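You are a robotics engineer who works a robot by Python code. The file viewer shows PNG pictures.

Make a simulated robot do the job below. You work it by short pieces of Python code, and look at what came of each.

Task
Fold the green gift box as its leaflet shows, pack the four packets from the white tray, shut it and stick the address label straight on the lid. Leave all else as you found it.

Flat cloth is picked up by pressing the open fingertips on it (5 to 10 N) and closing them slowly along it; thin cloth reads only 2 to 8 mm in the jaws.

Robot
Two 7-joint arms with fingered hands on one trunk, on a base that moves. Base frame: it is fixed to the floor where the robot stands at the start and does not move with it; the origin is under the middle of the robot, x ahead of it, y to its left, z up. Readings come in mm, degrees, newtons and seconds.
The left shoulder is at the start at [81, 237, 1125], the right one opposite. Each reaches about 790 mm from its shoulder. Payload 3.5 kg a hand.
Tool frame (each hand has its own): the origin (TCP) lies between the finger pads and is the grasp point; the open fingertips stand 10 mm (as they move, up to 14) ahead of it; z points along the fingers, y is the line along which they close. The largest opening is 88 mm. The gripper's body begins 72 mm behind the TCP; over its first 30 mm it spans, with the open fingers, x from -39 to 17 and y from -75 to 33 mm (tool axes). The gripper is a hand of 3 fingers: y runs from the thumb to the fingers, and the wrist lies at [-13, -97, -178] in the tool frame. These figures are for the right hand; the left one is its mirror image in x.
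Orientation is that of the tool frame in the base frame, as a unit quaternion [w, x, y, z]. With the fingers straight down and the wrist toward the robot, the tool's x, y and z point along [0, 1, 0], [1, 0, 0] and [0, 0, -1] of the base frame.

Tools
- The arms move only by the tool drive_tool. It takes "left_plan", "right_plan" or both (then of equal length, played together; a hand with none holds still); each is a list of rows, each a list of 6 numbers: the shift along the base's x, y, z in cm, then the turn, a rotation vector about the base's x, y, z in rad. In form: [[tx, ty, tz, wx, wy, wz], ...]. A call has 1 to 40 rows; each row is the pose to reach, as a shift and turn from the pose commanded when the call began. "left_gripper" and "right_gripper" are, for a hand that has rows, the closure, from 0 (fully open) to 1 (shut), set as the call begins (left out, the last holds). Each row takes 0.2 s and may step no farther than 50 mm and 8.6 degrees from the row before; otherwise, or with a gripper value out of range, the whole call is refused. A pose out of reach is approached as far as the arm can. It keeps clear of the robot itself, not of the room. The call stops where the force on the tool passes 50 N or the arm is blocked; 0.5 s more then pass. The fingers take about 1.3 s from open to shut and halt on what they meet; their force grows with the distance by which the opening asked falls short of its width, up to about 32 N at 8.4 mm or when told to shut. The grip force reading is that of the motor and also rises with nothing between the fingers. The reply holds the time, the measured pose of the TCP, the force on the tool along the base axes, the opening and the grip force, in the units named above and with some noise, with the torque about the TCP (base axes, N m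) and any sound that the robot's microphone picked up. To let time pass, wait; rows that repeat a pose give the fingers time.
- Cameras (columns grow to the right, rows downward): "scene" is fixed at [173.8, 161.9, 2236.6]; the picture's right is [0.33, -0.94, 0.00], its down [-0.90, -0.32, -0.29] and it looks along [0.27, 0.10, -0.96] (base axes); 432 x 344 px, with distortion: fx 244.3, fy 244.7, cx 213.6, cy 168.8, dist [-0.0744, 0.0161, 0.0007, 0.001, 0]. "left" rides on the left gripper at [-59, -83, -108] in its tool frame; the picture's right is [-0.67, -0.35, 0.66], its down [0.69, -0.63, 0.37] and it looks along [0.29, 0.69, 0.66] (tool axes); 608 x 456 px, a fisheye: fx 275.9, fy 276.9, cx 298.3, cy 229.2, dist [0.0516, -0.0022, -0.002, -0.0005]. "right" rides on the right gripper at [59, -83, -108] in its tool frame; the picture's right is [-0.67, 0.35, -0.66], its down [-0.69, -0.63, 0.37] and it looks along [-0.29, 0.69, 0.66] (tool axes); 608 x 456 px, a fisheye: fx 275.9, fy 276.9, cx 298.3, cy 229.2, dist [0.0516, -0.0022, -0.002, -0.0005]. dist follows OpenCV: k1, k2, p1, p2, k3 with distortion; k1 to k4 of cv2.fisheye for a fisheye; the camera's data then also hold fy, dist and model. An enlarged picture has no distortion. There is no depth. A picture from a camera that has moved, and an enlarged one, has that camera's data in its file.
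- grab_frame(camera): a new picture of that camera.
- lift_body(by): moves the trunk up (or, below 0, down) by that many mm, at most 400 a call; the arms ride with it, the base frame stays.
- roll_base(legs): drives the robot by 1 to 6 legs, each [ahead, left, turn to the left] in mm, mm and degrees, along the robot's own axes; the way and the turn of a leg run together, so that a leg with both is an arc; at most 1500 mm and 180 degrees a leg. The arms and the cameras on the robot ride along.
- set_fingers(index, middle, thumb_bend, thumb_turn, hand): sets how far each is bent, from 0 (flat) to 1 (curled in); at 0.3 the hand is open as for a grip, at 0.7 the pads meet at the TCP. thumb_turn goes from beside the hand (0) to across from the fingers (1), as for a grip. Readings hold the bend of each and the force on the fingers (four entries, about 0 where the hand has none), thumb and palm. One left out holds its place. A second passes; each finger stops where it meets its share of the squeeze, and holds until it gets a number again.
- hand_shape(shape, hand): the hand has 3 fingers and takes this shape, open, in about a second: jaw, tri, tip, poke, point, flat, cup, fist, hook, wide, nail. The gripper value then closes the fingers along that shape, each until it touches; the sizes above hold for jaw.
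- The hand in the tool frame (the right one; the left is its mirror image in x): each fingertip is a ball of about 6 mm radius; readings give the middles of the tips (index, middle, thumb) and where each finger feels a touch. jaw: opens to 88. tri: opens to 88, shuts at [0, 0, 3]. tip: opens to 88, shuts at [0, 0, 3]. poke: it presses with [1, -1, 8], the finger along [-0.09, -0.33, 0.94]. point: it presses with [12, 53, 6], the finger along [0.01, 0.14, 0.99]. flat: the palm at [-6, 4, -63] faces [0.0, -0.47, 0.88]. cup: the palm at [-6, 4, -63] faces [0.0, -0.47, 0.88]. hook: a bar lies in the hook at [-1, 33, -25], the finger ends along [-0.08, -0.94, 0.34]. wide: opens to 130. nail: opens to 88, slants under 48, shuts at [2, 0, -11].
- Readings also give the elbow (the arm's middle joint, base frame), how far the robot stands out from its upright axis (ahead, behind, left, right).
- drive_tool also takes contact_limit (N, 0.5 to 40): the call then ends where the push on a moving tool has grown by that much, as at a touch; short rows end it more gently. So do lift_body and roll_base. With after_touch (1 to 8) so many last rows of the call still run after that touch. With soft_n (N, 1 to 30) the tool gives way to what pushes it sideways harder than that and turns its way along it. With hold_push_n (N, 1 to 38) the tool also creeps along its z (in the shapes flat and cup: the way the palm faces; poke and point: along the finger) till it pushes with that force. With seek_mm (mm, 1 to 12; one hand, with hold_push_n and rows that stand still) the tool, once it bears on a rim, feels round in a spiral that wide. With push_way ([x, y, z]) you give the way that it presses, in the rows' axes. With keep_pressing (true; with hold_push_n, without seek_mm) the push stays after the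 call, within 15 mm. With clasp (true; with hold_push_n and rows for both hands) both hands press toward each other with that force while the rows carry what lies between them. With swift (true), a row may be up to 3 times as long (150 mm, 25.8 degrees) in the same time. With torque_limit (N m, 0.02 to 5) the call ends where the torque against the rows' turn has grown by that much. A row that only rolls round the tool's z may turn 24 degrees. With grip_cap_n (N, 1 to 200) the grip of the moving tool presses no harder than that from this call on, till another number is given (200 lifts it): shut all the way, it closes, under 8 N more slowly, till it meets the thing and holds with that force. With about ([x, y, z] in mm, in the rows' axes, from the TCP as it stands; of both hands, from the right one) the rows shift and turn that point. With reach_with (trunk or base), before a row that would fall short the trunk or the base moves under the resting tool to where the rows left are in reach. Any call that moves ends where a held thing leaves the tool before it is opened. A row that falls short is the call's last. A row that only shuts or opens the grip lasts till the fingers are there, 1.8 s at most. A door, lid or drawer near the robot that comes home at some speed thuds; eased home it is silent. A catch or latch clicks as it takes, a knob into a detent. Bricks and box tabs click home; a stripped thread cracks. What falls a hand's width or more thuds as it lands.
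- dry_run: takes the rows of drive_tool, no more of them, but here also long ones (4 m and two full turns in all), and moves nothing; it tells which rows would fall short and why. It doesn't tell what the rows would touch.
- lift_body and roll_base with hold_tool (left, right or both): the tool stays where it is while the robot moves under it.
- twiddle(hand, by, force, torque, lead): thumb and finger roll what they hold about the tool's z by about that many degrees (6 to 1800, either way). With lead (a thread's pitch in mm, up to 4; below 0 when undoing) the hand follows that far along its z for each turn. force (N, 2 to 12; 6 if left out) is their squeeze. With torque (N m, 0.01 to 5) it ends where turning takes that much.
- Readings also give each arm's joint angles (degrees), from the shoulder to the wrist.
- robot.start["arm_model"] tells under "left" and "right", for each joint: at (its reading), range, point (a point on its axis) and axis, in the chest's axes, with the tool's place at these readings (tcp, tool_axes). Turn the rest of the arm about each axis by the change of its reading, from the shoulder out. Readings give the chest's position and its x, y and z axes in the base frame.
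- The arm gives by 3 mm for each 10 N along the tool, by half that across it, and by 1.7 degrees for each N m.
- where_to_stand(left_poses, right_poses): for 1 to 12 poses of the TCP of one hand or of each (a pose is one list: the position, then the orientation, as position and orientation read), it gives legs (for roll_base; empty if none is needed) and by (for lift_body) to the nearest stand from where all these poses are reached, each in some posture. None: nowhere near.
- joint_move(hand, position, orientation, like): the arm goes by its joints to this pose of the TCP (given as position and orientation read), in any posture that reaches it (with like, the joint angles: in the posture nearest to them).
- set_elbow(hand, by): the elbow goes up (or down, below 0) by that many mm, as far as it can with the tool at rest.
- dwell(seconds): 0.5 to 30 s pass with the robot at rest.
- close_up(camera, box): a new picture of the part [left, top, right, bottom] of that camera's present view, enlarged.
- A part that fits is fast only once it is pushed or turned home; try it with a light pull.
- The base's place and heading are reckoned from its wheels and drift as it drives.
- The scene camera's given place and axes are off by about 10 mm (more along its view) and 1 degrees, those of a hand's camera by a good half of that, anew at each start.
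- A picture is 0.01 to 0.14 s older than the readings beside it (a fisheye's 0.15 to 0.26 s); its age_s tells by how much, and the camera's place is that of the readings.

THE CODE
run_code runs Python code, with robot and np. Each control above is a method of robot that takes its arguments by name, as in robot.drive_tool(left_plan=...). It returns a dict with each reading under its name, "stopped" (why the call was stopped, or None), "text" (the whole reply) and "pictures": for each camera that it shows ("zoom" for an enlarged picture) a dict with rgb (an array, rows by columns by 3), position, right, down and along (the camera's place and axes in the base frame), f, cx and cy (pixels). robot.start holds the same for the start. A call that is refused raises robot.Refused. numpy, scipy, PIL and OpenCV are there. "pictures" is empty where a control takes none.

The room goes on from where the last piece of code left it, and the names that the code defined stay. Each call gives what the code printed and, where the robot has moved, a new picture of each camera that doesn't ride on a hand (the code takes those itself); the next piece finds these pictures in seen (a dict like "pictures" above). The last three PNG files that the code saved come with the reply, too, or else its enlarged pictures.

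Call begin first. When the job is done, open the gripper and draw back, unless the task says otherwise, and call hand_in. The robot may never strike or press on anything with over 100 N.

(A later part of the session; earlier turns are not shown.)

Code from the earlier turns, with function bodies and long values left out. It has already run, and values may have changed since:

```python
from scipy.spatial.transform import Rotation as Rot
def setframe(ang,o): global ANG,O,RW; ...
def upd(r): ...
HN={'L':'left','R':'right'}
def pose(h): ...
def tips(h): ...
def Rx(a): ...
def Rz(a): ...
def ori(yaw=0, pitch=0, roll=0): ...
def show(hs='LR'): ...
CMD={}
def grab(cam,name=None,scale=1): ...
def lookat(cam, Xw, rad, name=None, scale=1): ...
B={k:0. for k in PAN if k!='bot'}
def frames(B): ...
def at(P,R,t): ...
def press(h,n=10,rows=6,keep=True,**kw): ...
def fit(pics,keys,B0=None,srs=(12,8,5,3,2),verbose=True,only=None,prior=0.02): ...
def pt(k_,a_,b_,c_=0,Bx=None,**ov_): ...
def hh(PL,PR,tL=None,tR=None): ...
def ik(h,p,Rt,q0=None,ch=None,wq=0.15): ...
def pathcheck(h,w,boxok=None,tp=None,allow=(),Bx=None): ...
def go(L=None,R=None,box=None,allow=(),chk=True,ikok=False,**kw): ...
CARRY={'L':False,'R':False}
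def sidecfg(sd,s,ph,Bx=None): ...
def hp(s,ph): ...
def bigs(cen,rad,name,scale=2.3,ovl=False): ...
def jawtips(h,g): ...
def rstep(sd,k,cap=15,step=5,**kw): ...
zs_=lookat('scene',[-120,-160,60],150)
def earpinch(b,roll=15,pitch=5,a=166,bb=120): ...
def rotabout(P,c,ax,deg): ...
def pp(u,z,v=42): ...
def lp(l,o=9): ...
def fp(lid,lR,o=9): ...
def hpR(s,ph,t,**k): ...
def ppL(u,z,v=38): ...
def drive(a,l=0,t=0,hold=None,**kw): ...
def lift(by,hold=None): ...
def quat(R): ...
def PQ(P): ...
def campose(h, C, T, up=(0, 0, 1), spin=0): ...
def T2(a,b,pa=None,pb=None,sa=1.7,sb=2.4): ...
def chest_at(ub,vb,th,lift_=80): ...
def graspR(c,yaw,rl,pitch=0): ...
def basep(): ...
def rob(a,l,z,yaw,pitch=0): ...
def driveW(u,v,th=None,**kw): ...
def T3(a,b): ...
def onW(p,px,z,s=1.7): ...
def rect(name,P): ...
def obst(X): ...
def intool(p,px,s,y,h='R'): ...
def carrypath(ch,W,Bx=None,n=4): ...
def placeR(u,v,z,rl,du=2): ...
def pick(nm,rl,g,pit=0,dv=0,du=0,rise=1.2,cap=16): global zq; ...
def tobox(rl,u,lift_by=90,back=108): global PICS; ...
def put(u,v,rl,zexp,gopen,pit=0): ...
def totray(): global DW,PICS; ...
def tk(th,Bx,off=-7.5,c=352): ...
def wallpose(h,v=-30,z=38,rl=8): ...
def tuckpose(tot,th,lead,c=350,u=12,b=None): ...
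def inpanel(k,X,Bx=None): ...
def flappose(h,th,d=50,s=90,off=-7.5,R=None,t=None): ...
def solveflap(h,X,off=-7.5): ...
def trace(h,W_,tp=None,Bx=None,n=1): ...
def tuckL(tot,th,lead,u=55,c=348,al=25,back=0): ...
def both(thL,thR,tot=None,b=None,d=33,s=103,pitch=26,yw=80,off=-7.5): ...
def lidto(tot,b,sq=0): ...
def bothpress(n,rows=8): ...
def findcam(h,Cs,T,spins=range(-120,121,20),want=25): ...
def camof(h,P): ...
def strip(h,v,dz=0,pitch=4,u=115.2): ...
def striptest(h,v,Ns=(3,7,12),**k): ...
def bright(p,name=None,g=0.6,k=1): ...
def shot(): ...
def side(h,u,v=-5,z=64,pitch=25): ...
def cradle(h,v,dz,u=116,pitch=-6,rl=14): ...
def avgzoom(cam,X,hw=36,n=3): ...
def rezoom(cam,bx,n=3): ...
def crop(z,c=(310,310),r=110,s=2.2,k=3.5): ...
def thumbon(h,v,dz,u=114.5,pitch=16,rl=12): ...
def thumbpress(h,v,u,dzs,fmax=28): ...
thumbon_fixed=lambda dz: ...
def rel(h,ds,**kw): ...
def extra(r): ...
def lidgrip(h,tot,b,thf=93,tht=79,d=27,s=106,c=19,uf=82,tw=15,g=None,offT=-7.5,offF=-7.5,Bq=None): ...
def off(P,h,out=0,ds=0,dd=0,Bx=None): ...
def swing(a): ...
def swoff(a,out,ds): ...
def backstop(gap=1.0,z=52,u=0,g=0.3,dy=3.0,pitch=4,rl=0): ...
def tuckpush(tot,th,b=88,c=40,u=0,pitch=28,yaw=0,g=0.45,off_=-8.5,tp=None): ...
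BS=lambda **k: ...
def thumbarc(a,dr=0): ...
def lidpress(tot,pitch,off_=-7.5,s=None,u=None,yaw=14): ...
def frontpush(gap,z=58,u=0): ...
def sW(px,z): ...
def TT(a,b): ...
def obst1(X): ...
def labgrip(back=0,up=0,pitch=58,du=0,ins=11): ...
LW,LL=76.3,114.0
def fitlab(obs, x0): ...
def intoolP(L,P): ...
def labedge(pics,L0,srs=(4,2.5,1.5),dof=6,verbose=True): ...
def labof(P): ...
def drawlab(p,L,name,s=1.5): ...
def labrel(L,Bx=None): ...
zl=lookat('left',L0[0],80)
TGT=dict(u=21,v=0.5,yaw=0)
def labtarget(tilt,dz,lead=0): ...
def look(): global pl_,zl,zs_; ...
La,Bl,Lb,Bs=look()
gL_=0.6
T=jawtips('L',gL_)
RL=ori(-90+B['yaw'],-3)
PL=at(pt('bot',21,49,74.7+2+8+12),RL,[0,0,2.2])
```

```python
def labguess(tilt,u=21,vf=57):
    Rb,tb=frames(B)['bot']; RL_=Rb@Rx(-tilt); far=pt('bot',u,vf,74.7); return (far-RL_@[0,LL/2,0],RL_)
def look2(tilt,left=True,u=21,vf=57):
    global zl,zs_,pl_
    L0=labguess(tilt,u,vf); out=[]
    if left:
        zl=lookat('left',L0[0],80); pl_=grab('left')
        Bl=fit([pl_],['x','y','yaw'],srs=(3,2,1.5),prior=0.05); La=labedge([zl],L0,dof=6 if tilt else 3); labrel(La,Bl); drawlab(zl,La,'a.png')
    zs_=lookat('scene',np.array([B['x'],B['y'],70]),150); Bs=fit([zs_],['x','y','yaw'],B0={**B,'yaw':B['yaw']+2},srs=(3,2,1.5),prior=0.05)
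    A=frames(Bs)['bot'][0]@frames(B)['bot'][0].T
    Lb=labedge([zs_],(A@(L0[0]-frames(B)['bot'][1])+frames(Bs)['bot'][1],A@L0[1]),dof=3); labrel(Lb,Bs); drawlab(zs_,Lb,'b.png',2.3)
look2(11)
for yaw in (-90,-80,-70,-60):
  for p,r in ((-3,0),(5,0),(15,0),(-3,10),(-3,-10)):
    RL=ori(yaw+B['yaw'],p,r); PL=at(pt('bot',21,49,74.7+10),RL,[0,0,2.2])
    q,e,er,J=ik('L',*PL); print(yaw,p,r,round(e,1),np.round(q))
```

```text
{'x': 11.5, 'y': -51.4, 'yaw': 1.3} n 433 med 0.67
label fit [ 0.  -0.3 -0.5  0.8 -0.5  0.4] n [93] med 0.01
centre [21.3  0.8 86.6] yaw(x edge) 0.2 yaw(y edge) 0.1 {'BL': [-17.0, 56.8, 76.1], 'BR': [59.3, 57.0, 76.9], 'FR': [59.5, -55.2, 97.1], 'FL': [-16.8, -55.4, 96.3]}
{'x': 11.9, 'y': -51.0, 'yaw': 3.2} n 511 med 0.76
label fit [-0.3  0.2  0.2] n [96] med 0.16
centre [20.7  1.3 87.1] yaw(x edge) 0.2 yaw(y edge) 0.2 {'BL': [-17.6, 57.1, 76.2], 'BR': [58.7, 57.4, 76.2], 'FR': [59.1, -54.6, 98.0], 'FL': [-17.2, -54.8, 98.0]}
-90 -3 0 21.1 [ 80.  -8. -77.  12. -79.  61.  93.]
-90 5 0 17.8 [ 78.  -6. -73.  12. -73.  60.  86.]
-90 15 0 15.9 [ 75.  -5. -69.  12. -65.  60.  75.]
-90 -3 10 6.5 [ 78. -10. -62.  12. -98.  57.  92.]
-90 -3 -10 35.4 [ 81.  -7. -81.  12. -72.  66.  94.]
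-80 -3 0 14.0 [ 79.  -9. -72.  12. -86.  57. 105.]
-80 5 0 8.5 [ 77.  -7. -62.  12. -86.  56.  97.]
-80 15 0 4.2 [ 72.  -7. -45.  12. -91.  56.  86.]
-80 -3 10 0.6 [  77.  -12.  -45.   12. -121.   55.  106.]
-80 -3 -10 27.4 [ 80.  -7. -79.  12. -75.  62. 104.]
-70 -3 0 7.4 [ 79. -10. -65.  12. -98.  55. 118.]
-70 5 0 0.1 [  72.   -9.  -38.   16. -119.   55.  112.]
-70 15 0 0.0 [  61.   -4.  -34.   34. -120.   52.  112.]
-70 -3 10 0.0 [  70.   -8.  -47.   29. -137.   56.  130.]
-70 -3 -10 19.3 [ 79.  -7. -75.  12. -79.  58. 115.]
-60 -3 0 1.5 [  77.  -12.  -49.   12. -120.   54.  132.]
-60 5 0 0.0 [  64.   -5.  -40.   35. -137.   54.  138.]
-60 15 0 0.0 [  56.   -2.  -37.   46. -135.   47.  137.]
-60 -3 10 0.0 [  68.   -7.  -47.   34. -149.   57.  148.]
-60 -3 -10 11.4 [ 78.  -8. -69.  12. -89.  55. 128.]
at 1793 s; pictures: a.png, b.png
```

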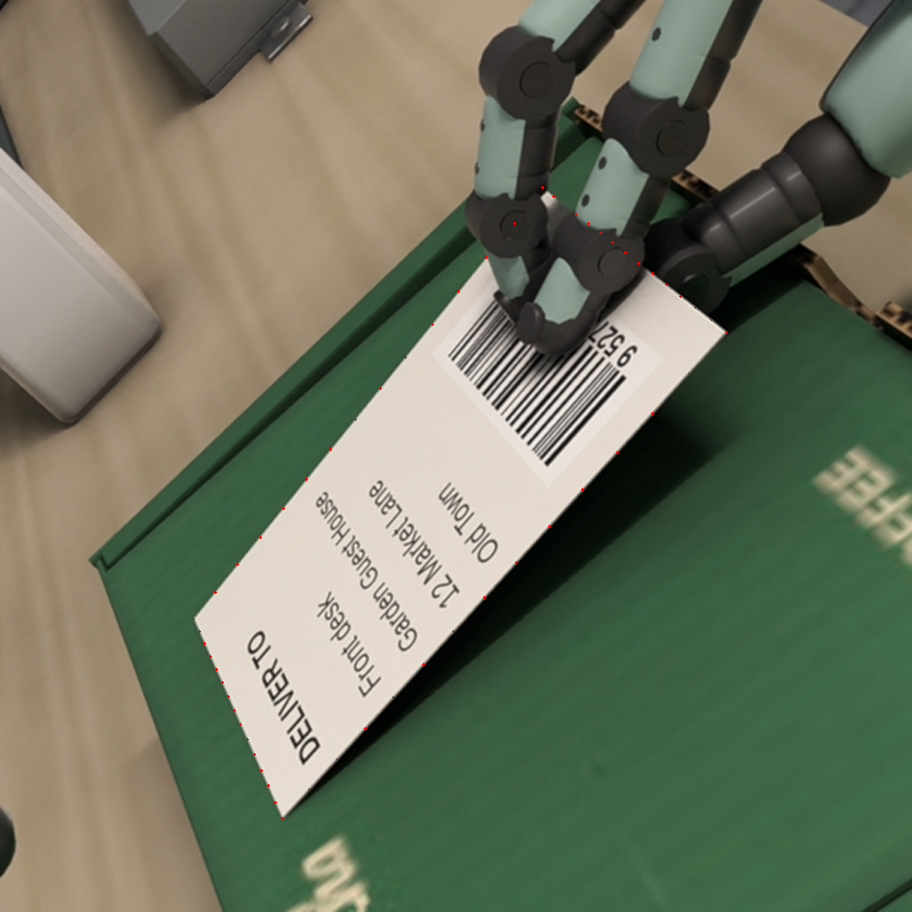

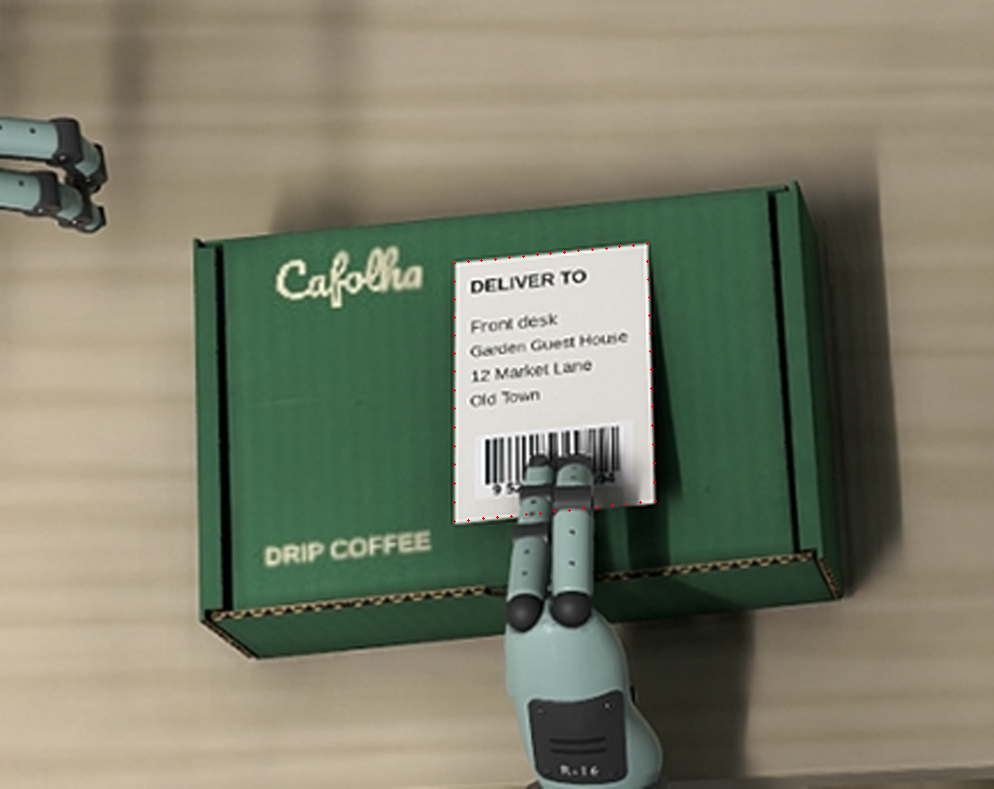

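```python
T=jawtips('L',0.6)
for yaw in (-90,-85):
  for p,r in ((-3,20),(-3,25),(-3,30),(0,35)):
    RL=ori(yaw+B['yaw'],p,r); PL=at(pt('bot',21,47,74.7+10),RL,[-2.5,0,2.2])
    q,e,er,J=ik('L',*PL); print(yaw,p,r,round(e,1),np.round(q),hh(PL,pose('R')),np.array([inpanel('bot',x) for x in T@RL.T+PL[0]]).round(1).tolist())
```

```text
-90 -3 20 0.0 [  67.   -5.  -47.   35. -132.   56.  106.] (64, np.str_('thb'), np.str_('ixT')) [[44.6, 45.2, 82.2], [44.6, 58.5, 86.7], [-3.1, 48.7, 87.2]]
-90 -3 25 0.0 [  63.   -2.  -48.   44. -140.   54.  112.] (59, np.str_('thb'), np.str_('ixT')) [[44.6, 45.5, 82.1], [44.6, 58.3, 87.7], [-3.1, 48.5, 87.4]]
-90 -3 30 0.0 [  60.   -1.  -48.   50. -148.   52.  116.] (53, np.str_('palm'), np.str_('mid')) [[44.6, 45.7, 81.9], [44.6, 58.0, 88.7], [-3.1, 48.3, 87.5]]
-90 0 35 0.0 [  55.   -1.  -46.   55. -151.   48.  114.] (46, np.str_('palm'), np.str_('mid')) [[44.7, 45.2, 82.9], [44.7, 56.9, 90.6], [-3.2, 48.8, 86.5]]
-85 -3 20 0.0 [  66.   -4.  -48.   39. -138.   55.  116.] (62, np.str_('thb'), np.str_('ixT')) [[44.7, 47.3, 82.2], [43.5, 60.5, 86.7], [-3.2, 46.6, 87.2]]
-85 -3 25 0.0 [  62.   -3.  -48.   46. -147.   54.  121.] (57, np.str_('thb'), np.str_('ixT')) [[44.7, 47.5, 82.1], [43.5, 60.3, 87.7], [-3.2, 46.4, 87.4]]
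-85 -3 30 0.0 [  59.   -2.  -48.   51. -155.   53.  124.] (52, np.str_('thb'), np.str_('ix')) [[44.6, 47.8, 81.9], [43.6, 60.0, 88.7], [-3.1, 46.2, 87.5]]
-85 0 35 0.0 [  54.   -2.  -45.   56. -160.   50.  123.] (46, np.str_('thb'), np.str_('ixT')) [[44.7, 47.3, 82.9], [43.7, 58.9, 90.6], [-3.2, 46.6, 86.5]]
at 1793 s; pictures: none, as the robot has not moved
```

```python
RL=ori(-85+B['yaw'],-0.5,22)
def tack(dz): return at(pt('bot',21,47,74.7+2+7+dz),RL,[-2.5,0,2.2])
P1=tack(15)
print(np.array([inpanel('bot',x) for x in T@RL.T+tack(0)[0]]).round(1))
r=go(L=[(np.array([-60,-5,175.]),RL),(P1[0]+[0,0,35],RL),P1],gL=0.6,step=15,dstep=5,hold=3)
print(np.array([inpanel('bot',x) for x in tips('L')]).round(1))
z=lookat('left',pt('bot',21,20,80),75,'a.png',1.5); bigs(np.array([B['x'],B['y'],70]),150,'b.png')
```

```text
[[44.8 47.  82.1]
 [43.6 60.1 87.1]
 [-3.3 46.9 85.3]]
L p [ 30.7  -1.7 104.5] y [ 0.99  0.1  -0.01] z [-0.04  0.37 -0.93] F [-0.1 -0.5  0.3] w 35.0 gf 0.0 ff [0.1, 0.0, 0.0, 0.0, 0.0, 0.1] el [-267. -271.  306.] q [  65    2  -54   48 -135   53  121]
[[ 43.1  47.9  98.4]
 [ 43.3  61.  103.7]
 [ -3.2  48.7 100.5]]
at 1798 s; pictures: scene, a.png, b.png
```

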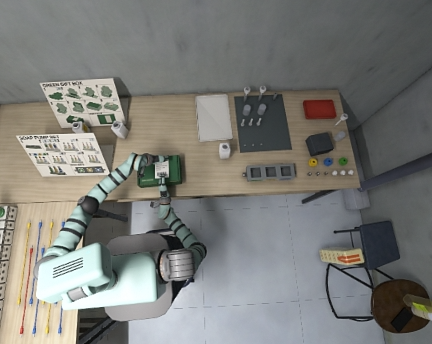

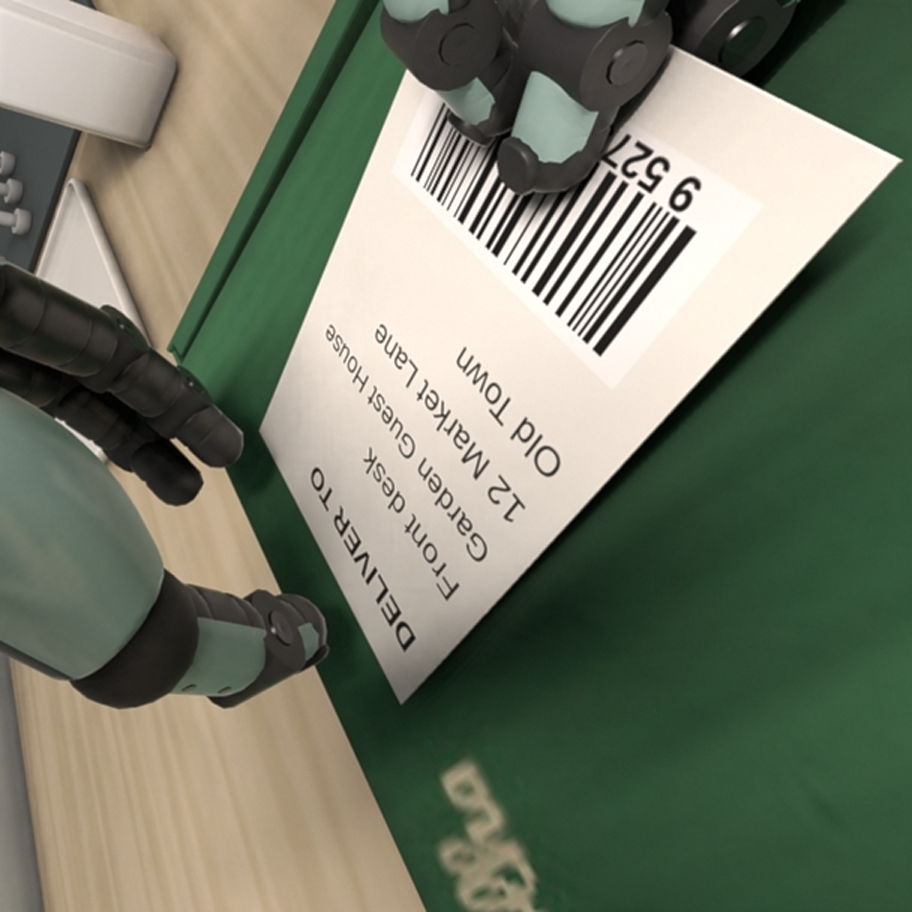

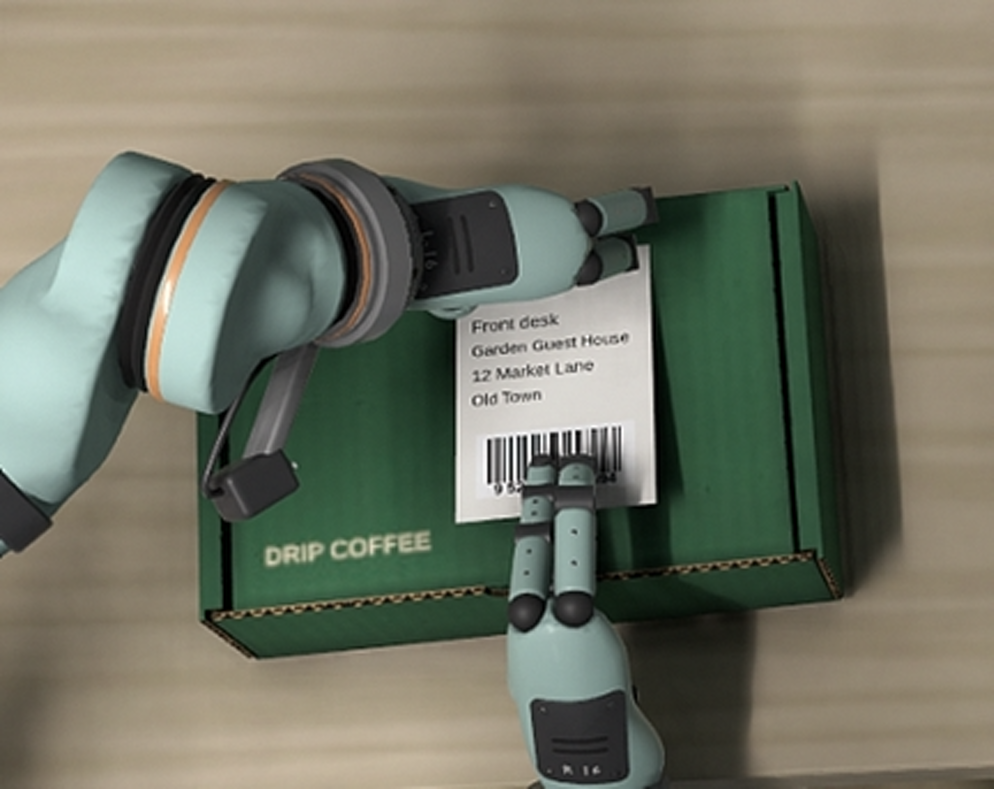

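```python
show('R')
pl_=grab('left'); Bl=fit([pl_],['x','y','yaw'],srs=(3,2,1.5),prior=0.05); La=labedge([pl_],labguess(11)); labrel(La,Bl)
zs_=lookat('scene',np.array([B['x'],B['y'],70]),150); Bs=fit([zs_],['x','y','yaw'],B0={**B,'yaw':B['yaw']+2},srs=(3,2,1.5),prior=0.05)
look2(11,left=False)
Pn=tack(5); go(L=(Pn[0]+Rz(B['yaw'])@[0.5,-2,0],RL),step=3,hold=3,box=True)
print(np.array([inpanel('bot',x) for x in tips('L')]).round(1))
z=lookat('left',pt('bot',21,40,80),55,'a.png',1.5)
```

```text
R p [ 34.3 -96.   97. ] y [0.11 0.22 0.97] z [-0.02  0.98 -0.21] F [0.5 0.4 0. ] w 0.0 gf 4.4 ff [3.3, 1.1, 0.0, 0.1, 4.2, 0.0] el [ 203. -508.  136.] q [   2   13  -38   83 -104  -66  154]
{'x': 14.3, 'y': -53.6, 'yaw': 1.4} n 152 med 0.36
label fit [-0.1 -2.4  0.7  0.4 -0.2  0.2] n [91] med 0.05
centre [18.4  1.  87.7] yaw(x edge) -0.2 yaw(y edge) -0.2 {'BL': [-19.6, 57.1, 77.1], 'BR': [56.7, 56.9, 77.4], 'FR': [56.4, -55.1, 98.3], 'FL': [-19.9, -54.9, 98.1]}
{'x': 12.4, 'y': -51.4, 'yaw': 3.1} n 390 med 0.6
{'x': 12.4, 'y': -51.3, 'yaw': 3.1} n 395 med 0.59
label fit [ 0.  -0.1  0.2] n [63] med 0.09
centre [21.   0.9 87.1] yaw(x edge) 0.2 yaw(y edge) 0.2 {'BL': [-17.4, 56.7, 76.2], 'BR': [58.9, 57.1, 76.2], 'FR': [59.4, -54.8, 98.0], 'FL': [-16.9, -55.2, 98.0]}
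L p [30.2 -5.3 92.5] y [ 0.99  0.1  -0.01] z [-0.04  0.37 -0.93] F [0.1 0.9 0.4] w 35.0 gf 0.0 ff [0.0, 0.1, 0.1, 0.0, 0.0, 0.0] el [-263. -274.  301.] q [  64    1  -54   48 -135   52  121]
[[42.6 44.3 86.4]
 [42.9 57.4 91.7]
 [-3.7 45.  88.5]]
at 1799 s; pictures: scene, b.png, a.png
```

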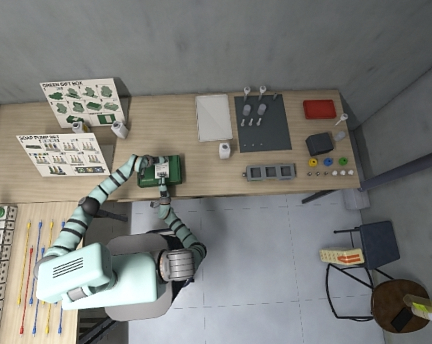

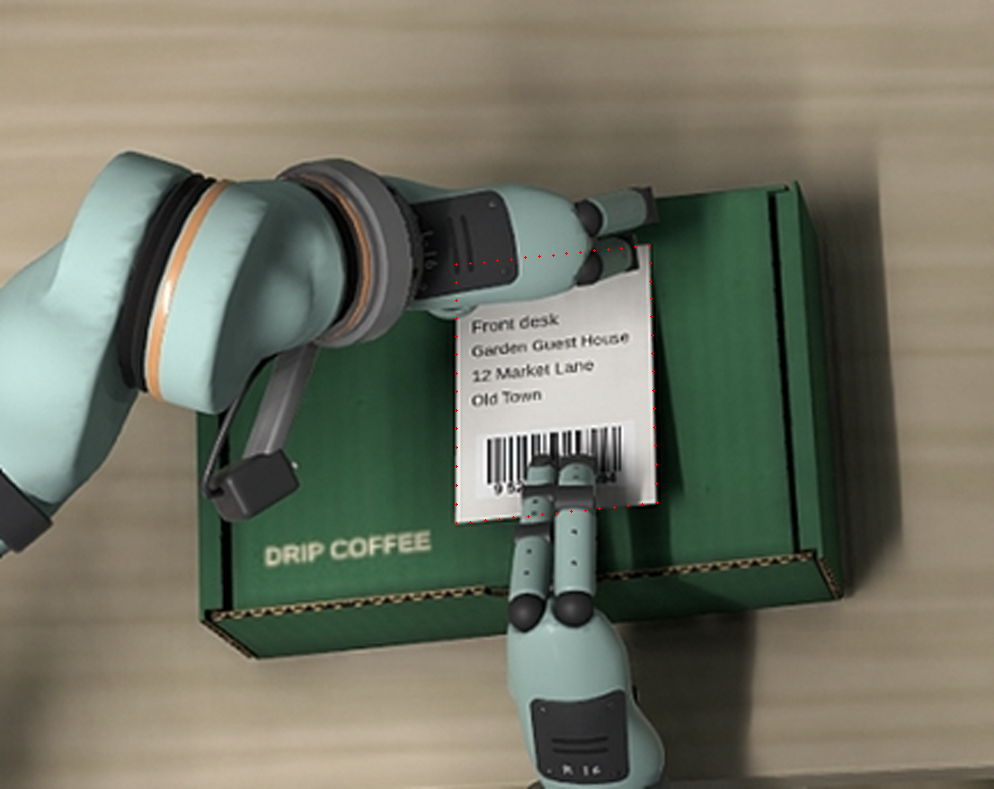

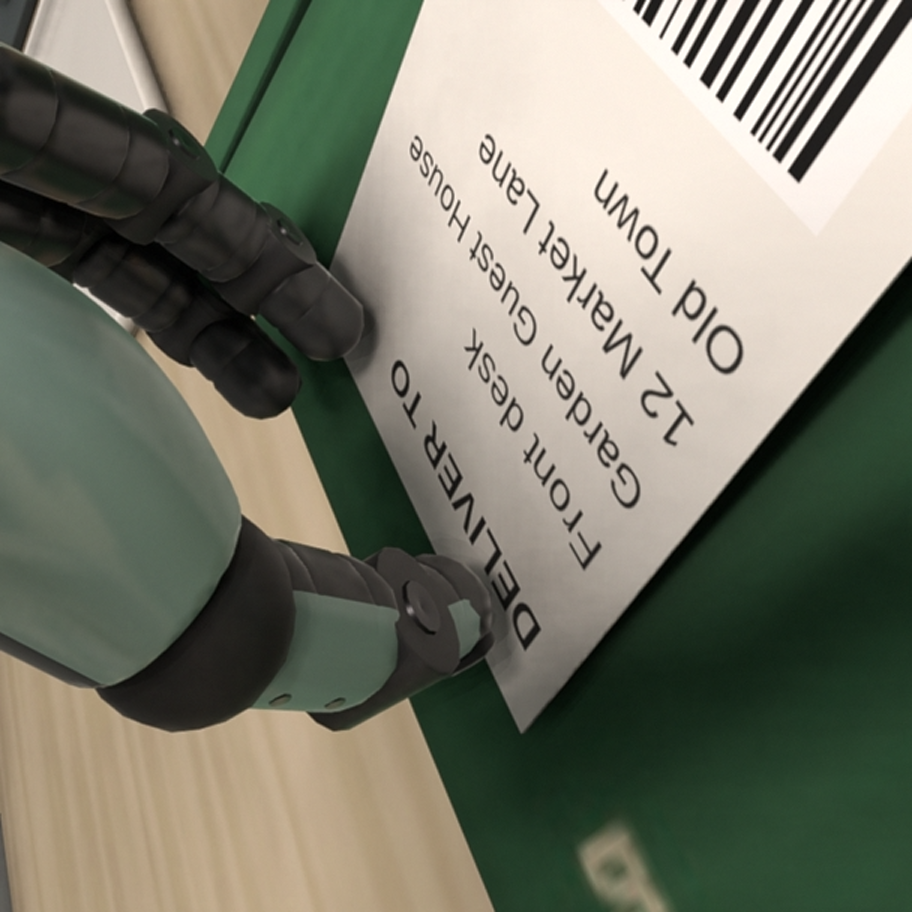

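```python
r=press('L',2,8,True,push_way=[0,0,-1]); print(r['text'][-900:])
print(np.array([inpanel('bot',x) for x in tips('L')]).round(1)); show('R')
look2(11,left=False)
z=lookat('left',pt('bot',21,20,80),75,'a.png',1.5)
```

```text
L p [30.8 -5.5 90.9] y [ 0.99  0.11 -0.  ] z [-0.04  0.37 -0.93] F [-0.5  0.9  2.3] w 35.1 gf 0.0 ff [2.4, 0.1, 0.1, 0.0, 0.0, 0.0] el [-261. -276.  301.] q [  64    1  -54   48 -135   52  121]
ight_orientation: [0.311, 0.464, 0.626, 0.544]
right_force: [-0.3, 0.5, 0.6]
right_mean force: [-0.19, -0.14, 0.15]
right_ft_torque: [0.03, 0.03, 0.0]
right_grip_width: 0.0
right_grasp_force: 5.4
right_shape: jaw
right_bend: [0.7, 0.71, 0.7, 1.0]
right_finger forces: [3.2, 0.8, 0.1, 0.0, 4.4, 0.1]
right_fingertips: [[4.9, 1.9, 2.9], [-8.7, 5.0, 1.7], [0.4, -4.3, 2.4]]
right_touch: [[5.7, -2.4, 3.3], [-8.5, -0.4, 1.6], [0.6, -1.8, 1.4]]
right_joint angles: [2.3, 12.7, -38.0, 83.3, -104.2, -65.7, 153.7]
right_elbow: [109.5, 191.4, 986.1]
left joints allow a turn about the tool's z of: [20.0, -20.0]
trunk travel left (down, up): [-358.0, 97.0]
robot x, y, heading: [-51.7, 437.3, 24.5]
stands out: [573.0, 259.0, 308.0, 362.0]
chest position: [-67.6, 428.4, 1283.5]
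chest axes: [[0.9099, 0.4139, -0.0279], [-0.4141, 0.9103, 0.0005], [0.0256, 0.0111, 0.9996]]
stops so far: 1, the hardest at 52 N
[[43.5 44.2 84.4]
 [43.4 57.3 90.1]
 [-3.1 44.8 86.9]]
R p [ 34.2 -96.1  97.1] y [0.11 0.22 0.97] z [-0.02  0.98 -0.21] F [-0.6 -0.1  0.6] w 0.0 gf 5.4 ff [3.2, 0.8, 0.1, 0.0, 4.4, 0.1] el [ 203. -508.  136.] q [   2   13  -38   83 -104  -66  154]
{'x': 12.4, 'y': -51.3, 'yaw': 3.1} n 405 med 0.6
label fit [ 0.1 -0.3  0. ] n [56] med 0.14
centre [21.1  0.8 87.1] yaw(x edge) 0.0 yaw(y edge) 0.0 {'BL': [-17.1, 56.7, 76.2], 'BR': [59.2, 56.8, 76.2], 'FR': [59.3, -55.1, 98.0], 'FL': [-17.0, -55.2, 98.0]}
at 1801 s; pictures: scene, b.png, a.png
```

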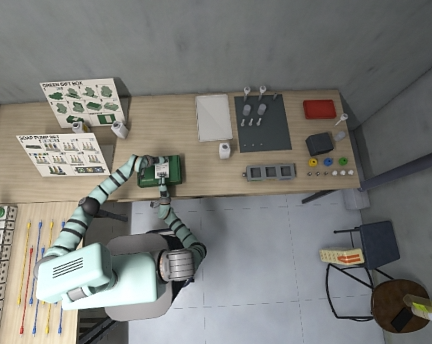

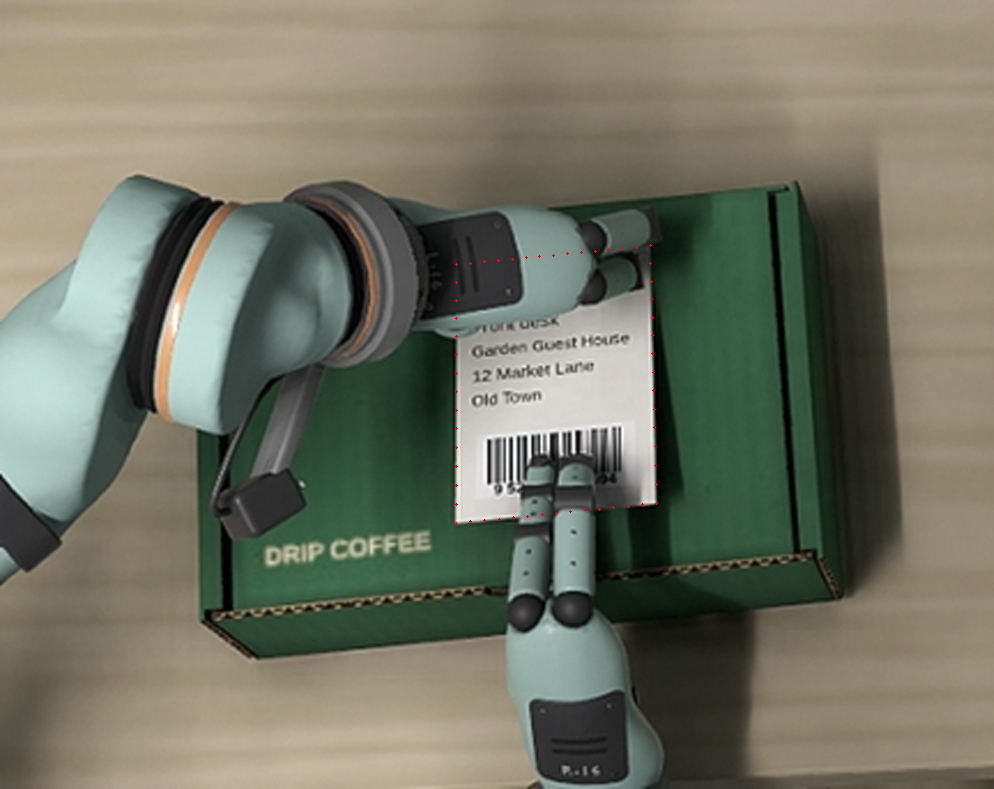

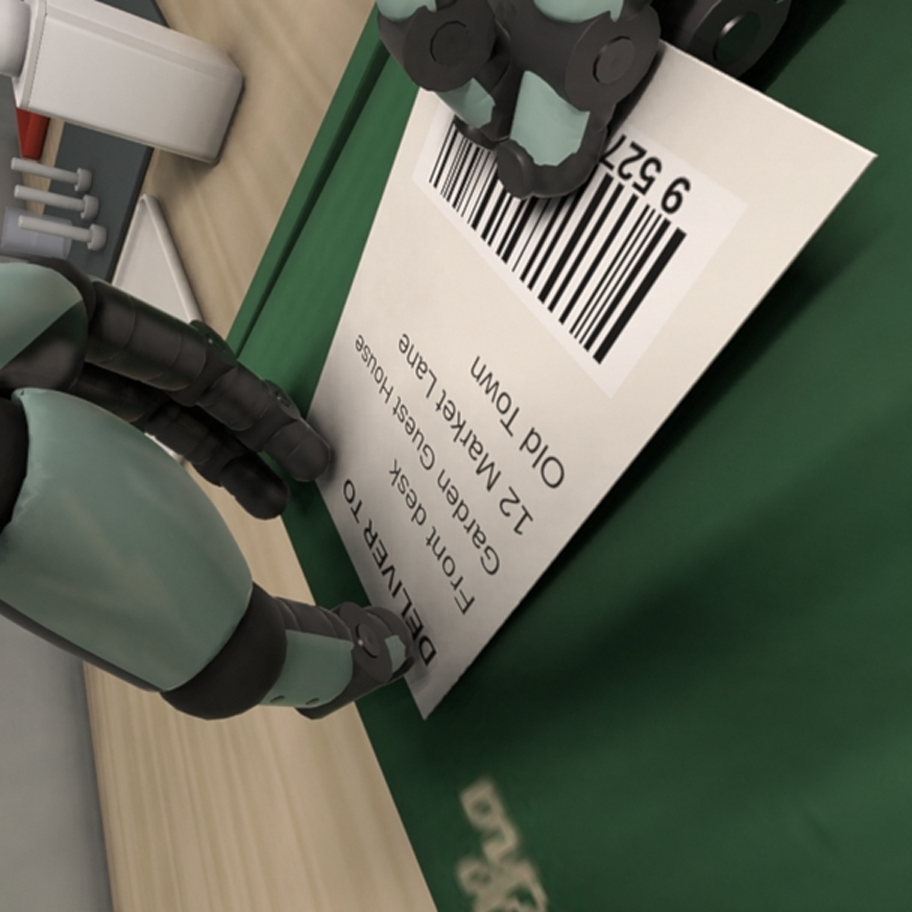

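```python
def tiltpress(h,axisW,deg,n,about_tip,rows=6,keep=True):
    P=pose(h); ab=RW@(about_tip-P[0]); w=RW@np.array(axisW,float)*np.radians(deg)
    plan=[[0,0,0,*(w*min(1,(i+1)/3))] for i in range(rows)]
    r=upd(robot.drive_tool(**{HN[h]+'_plan':plan},hold_push_n=n,keep_pressing=keep,push_way=[0,0,-1],about=list(ab))); CMD.pop(h,None); extra(r); show(h); return r
# thumb is on -u side: lower it => rotate about +v by negative angle (Ry(-a): -u goes down)
print((Rot.from_rotvec(np.radians(-1.3)*np.array([0,1,0])).as_matrix()@np.array([-46,0,0])).round(2))
r=tiltpress('L',[0,1,0],-1.3,2.5,tips('L')[0])
print(np.array([inpanel('bot',x) for x in tips('L')]).round(1))
```

```text
[-45.99   0.    -1.04]
L p [29.9 -6.3 90.1] y [0.99 0.1  0.01] z [-0.03  0.37 -0.93] F [-0.2  0.6  3.4] w 34.2 gf 0.1 ff [3.1, 0.0, 0.0, 0.0, 0.0, 0.0] el [-263. -274.  300.] q [  63    1  -54   48 -134   51  121]
[[42.4 42.7 84.2]
 [42.5 56.4 89.7]
 [-3.9 44.1 85.6]]
at 1802 s; pictures: scene
```

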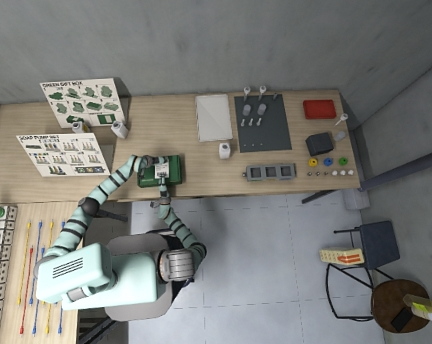

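```python
r=tiltpress('L',[0,1,0],-1.3,2.5,tips('L')[0])
print(np.array([inpanel('bot',x) for x in tips('L')]).round(1)); show('R')
look2(11,left=False)
z=lookat('left',pt('bot',21,20,80),75,'a.png',1.5)
```

```text
L p [29.9 -3.9 89.3] y [0.99 0.1  0.04] z [ 0.    0.37 -0.93] F [-0.1  0.8  2.1] w 35.7 gf 0.0 ff [1.8, 0.0, 0.0, 0.0, 0.3, 0.0] el [-266. -276.  294.] q [  62    2  -53   48 -133   50  120]
[[43.5 45.8 84.3]
 [42.5 58.8 89.7]
 [-5.2 45.8 84.5]]
R p [ 34.3 -95.9  97.1] y [0.11 0.22 0.97] z [-0.02  0.98 -0.21] F [ 0.8  0.  -0.8] w 0.0 gf 5.2 ff [3.2, 1.0, 0.0, 0.1, 4.6, 0.1] el [ 203. -508.  136.] q [   2   13  -38   83 -104  -66  154]
{'x': 12.5, 'y': -51.3, 'yaw': 3.1} n 397 med 0.59
label fit [ 0.  -0.2 -0. ] n [56] med 0.11
centre [21.   0.8 87.1] yaw(x edge) -0.0 yaw(y edge) -0.0 {'BL': [-17.1, 56.8, 76.2], 'BR': [59.2, 56.8, 76.2], 'FR': [59.2, -55.1, 98.0], 'FL': [-17.1, -55.1, 98.0]}
at 1804 s; pictures: scene, b.png, a.png
```

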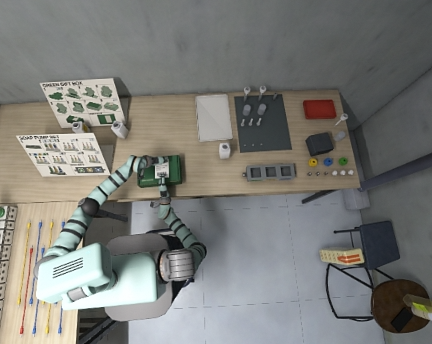

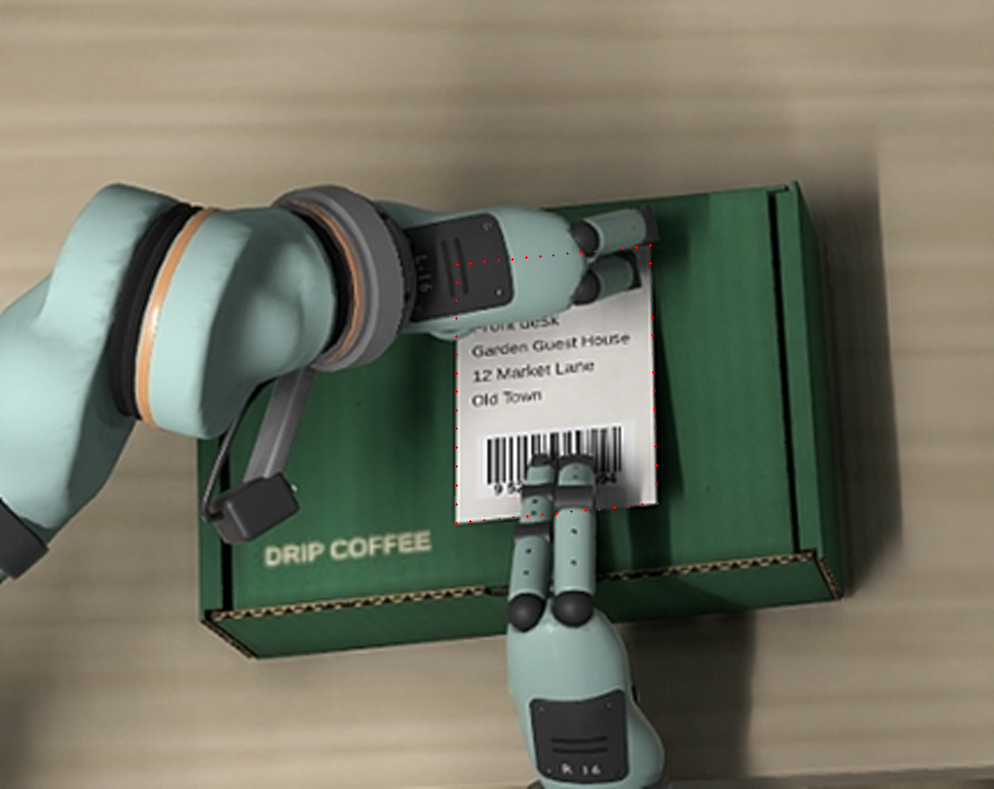

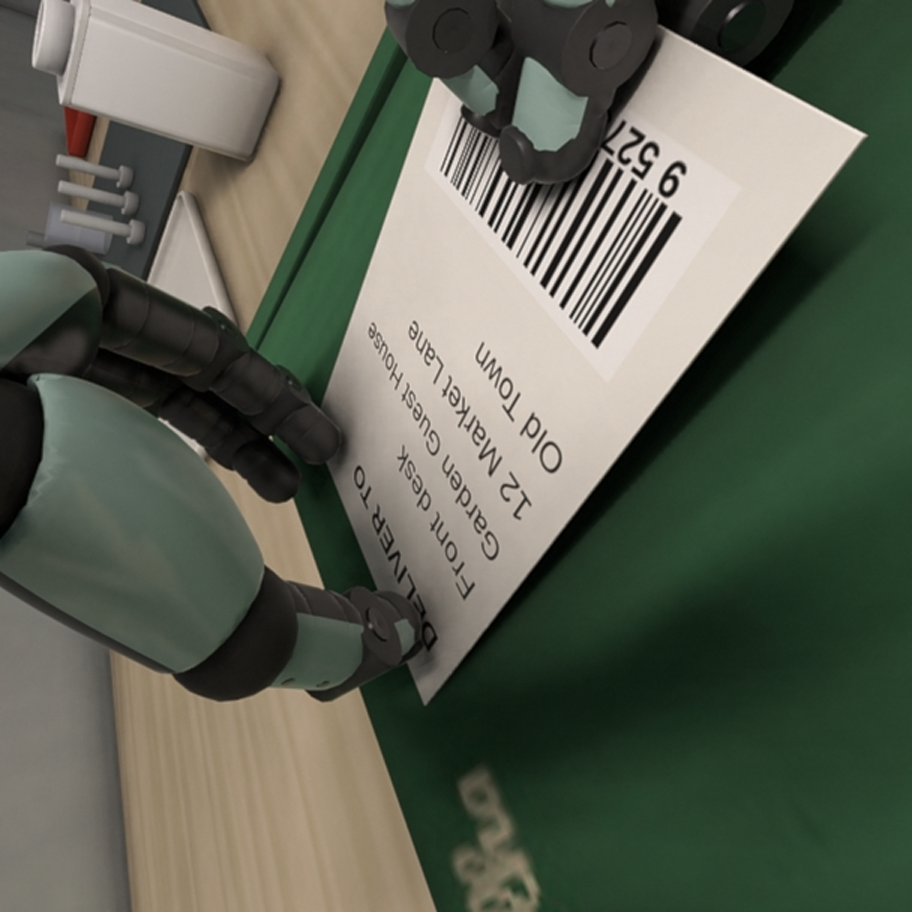

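```python
CARRY['R']=False
r=upd(robot.set_fingers(index=0.58,middle=0.58,hand='right')); extra(r); show('LR'); print(r['stopped'],r['right_bend'])
print(np.array([inpanel('bot',x) for x in tips('R')]).round(1))
look2(10,left=False)
z=lookat('left',pt('bot',21,-10,80),85,'a.png',1.5); z=lookat('right',pt('bot',21,-50,80),60,'c.png',1.5)
```

```text
L p [29.6 -3.8 89.3] y [0.99 0.11 0.04] z [-0.    0.37 -0.93] F [0.2 0.7 2. ] w 35.2 gf 0.1 ff [0.4, 0.0, 0.1, 0.0, 2.1, 0.0] el [-266. -276.  294.] q [  62    2  -53   48 -133   50  120]
R p [ 34.7 -94.8  95.3] y [0.11 0.22 0.97] z [-0.02  0.98 -0.21] F [-0.1 -0.1 -0.5] w 0.0 gf 0.5 ff [0.1, 0.1, 0.0, 0.1, 0.3, 0.0] el [ 204. -509.  136.] q [   2   13  -38   83 -104  -66  154]
None [0.63, 0.63, 0.71, 1.0]
[[ 17.9 -37.4 100. ]
 [ 33.3 -39.  106.6]
 [ 21.8 -43.1  89.1]]
{'x': 12.4, 'y': -51.3, 'yaw': 3.1} n 403 med 0.62
label fit [-0.2  0.8 -0.3] n [57] med 0.18
centre [20.9  1.7 86.1] yaw(x edge) -0.3 yaw(y edge) -0.3 {'BL': [-17.0, 58.1, 76.2], 'BR': [59.3, 57.6, 76.2], 'FR': [58.7, -54.7, 96.0], 'FL': [-17.6, -54.2, 96.0]}
at 1806 s; pictures: scene, b.png, a.png, c.png
```

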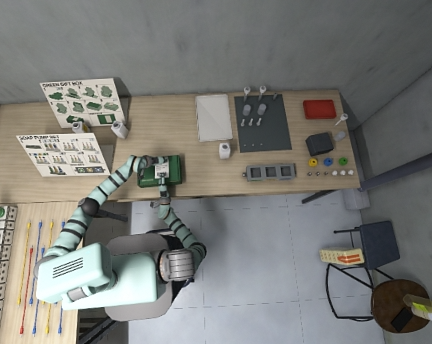

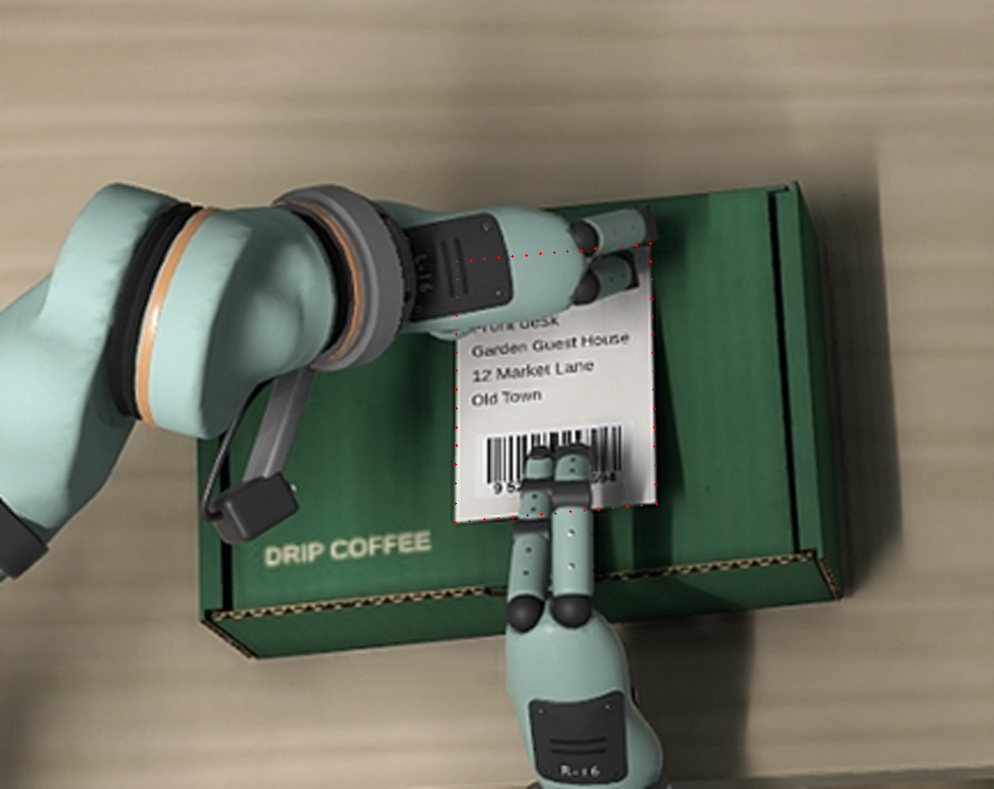

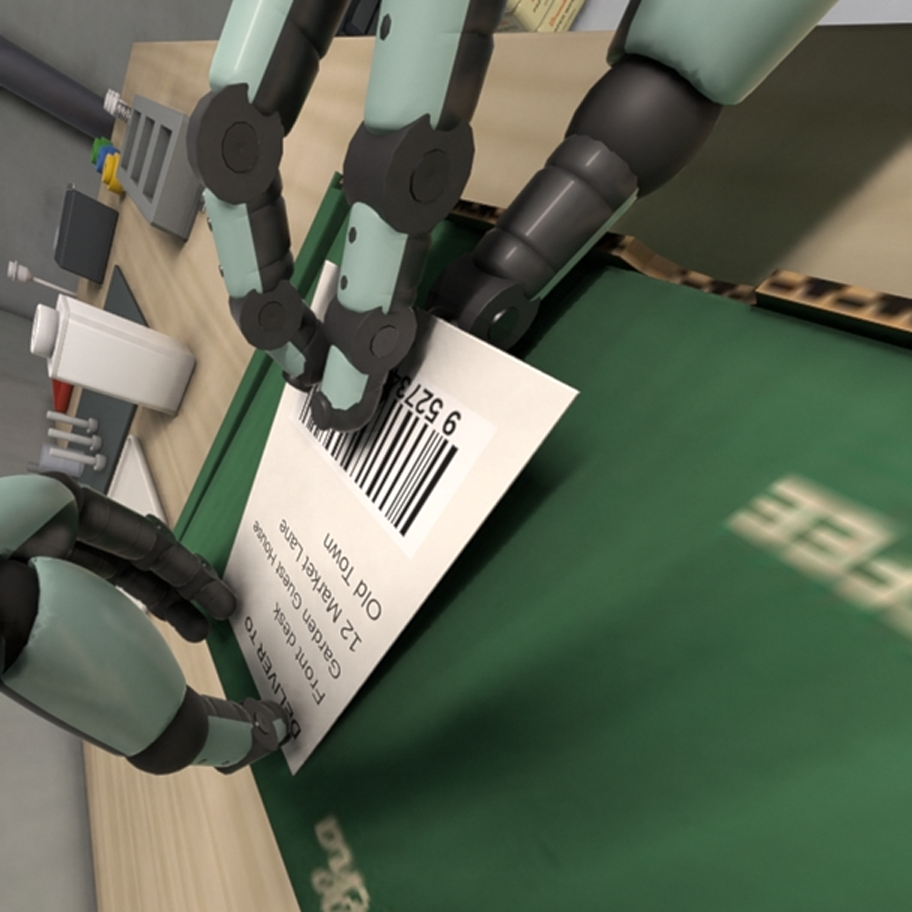

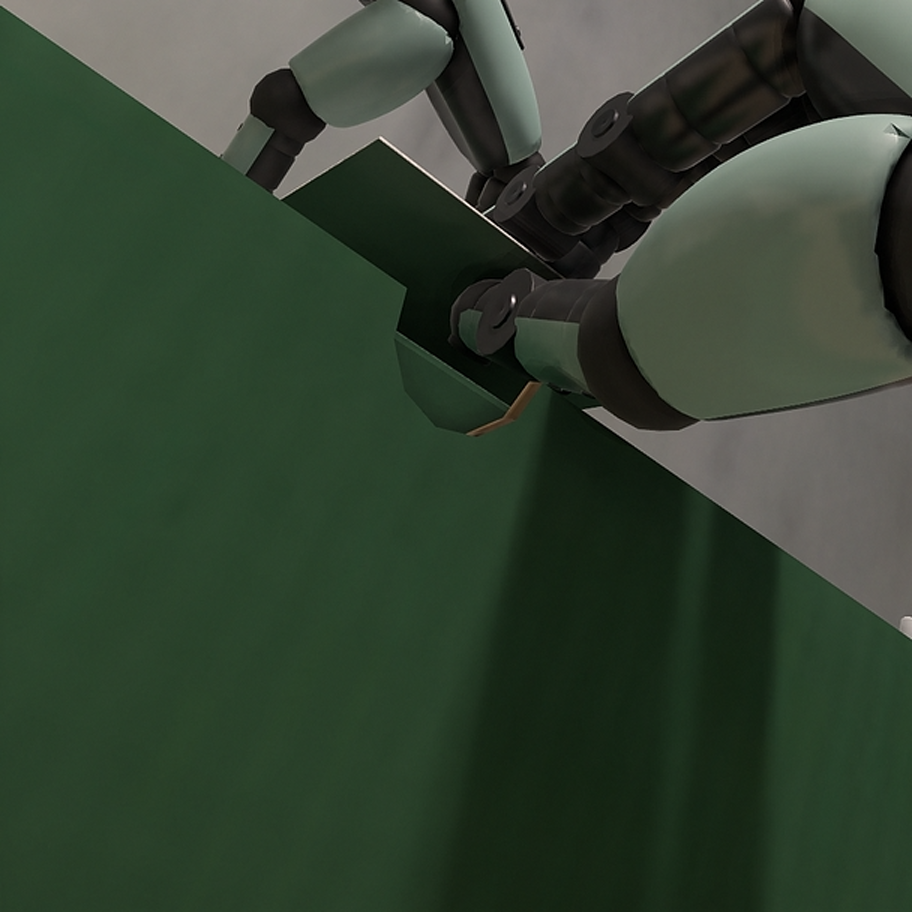

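```python
r=upd(robot.set_fingers(index=0.52,middle=0.52,hand='right')); extra(r); show('LR'); print(r['right_bend'])
CMD.pop('R',None); P=pose('R'); d=Rz(B['yaw'])@np.array([0,-1.,0])
go(R=(P[0]+d*10,P[1]),step=2,hold=2,box=True); show('L')
print(np.array([inpanel('bot',x) for x in tips('R')]).round(1))
look2(10,left=False)
z=lookat('left',pt('bot',21,-10,80),85,'a.png',1.5)
```

```text
L p [29.9 -5.5 89.5] y [0.99 0.11 0.04] z [-0.    0.37 -0.93] F [0.3 1.4 2.4] w 35.9 gf 0.1 ff [1.0, 0.0, 0.0, 0.1, 1.3, 0.1] el [-269. -274.  295.] q [  62    2  -53   49 -133   50  120]
R p [ 34.6 -94.9  95.5] y [0.11 0.22 0.97] z [-0.02  0.98 -0.21] F [-0.7 -0.7 -0.2] w 0.0 gf 1.2 ff [0.9, 0.1, 0.1, 0.0, 1.2, 0.0] el [ 204. -509.  136.] q [   2   13  -38   83 -104  -66  154]
[0.68, 0.52, 0.71, 1.0]
R p [  32.1 -104.8   96.1] y [0.11 0.22 0.97] z [-0.02  0.98 -0.21] F [-0.5  0.3 -0.1] w 0.0 gf 0.7 ff [0.9, 0.1, 0.0, 0.1, 0.9, 0.1] el [ 203. -514.  137.] q [   1   13  -38   85 -104  -66  153]
L p [28.6 -5.8 88. ] y [0.99 0.11 0.04] z [-0.    0.37 -0.93] F [-0.7 -0.3  1.6] w 35.0 gf 0.1 ff [0.1, 0.0, 0.0, 0.1, 0.6, 0.1] el [-267. -273.  296.] q [  62    2  -53   48 -133   50  120]
[[ 16.6 -48.8  97.7]
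 [ 31.  -45.7 118. ]
 [ 18.7 -52.7  87.5]]
{'x': 12.3, 'y': -51.3, 'yaw': 3.1} n 398 med 0.62
label fit [ 0.3  5.4 -1.5] n [51] med 0.04
centre [21.6  6.2 86.1] yaw(x edge) -1.5 yaw(y edge) -1.5 {'BL': [-15.1, 63.3, 76.2], 'BR': [61.2, 61.3, 76.2], 'FR': [58.2, -50.9, 96.0], 'FL': [-18.1, -48.9, 96.0]}
at 1809 s; pictures: scene, b.png, a.png
```

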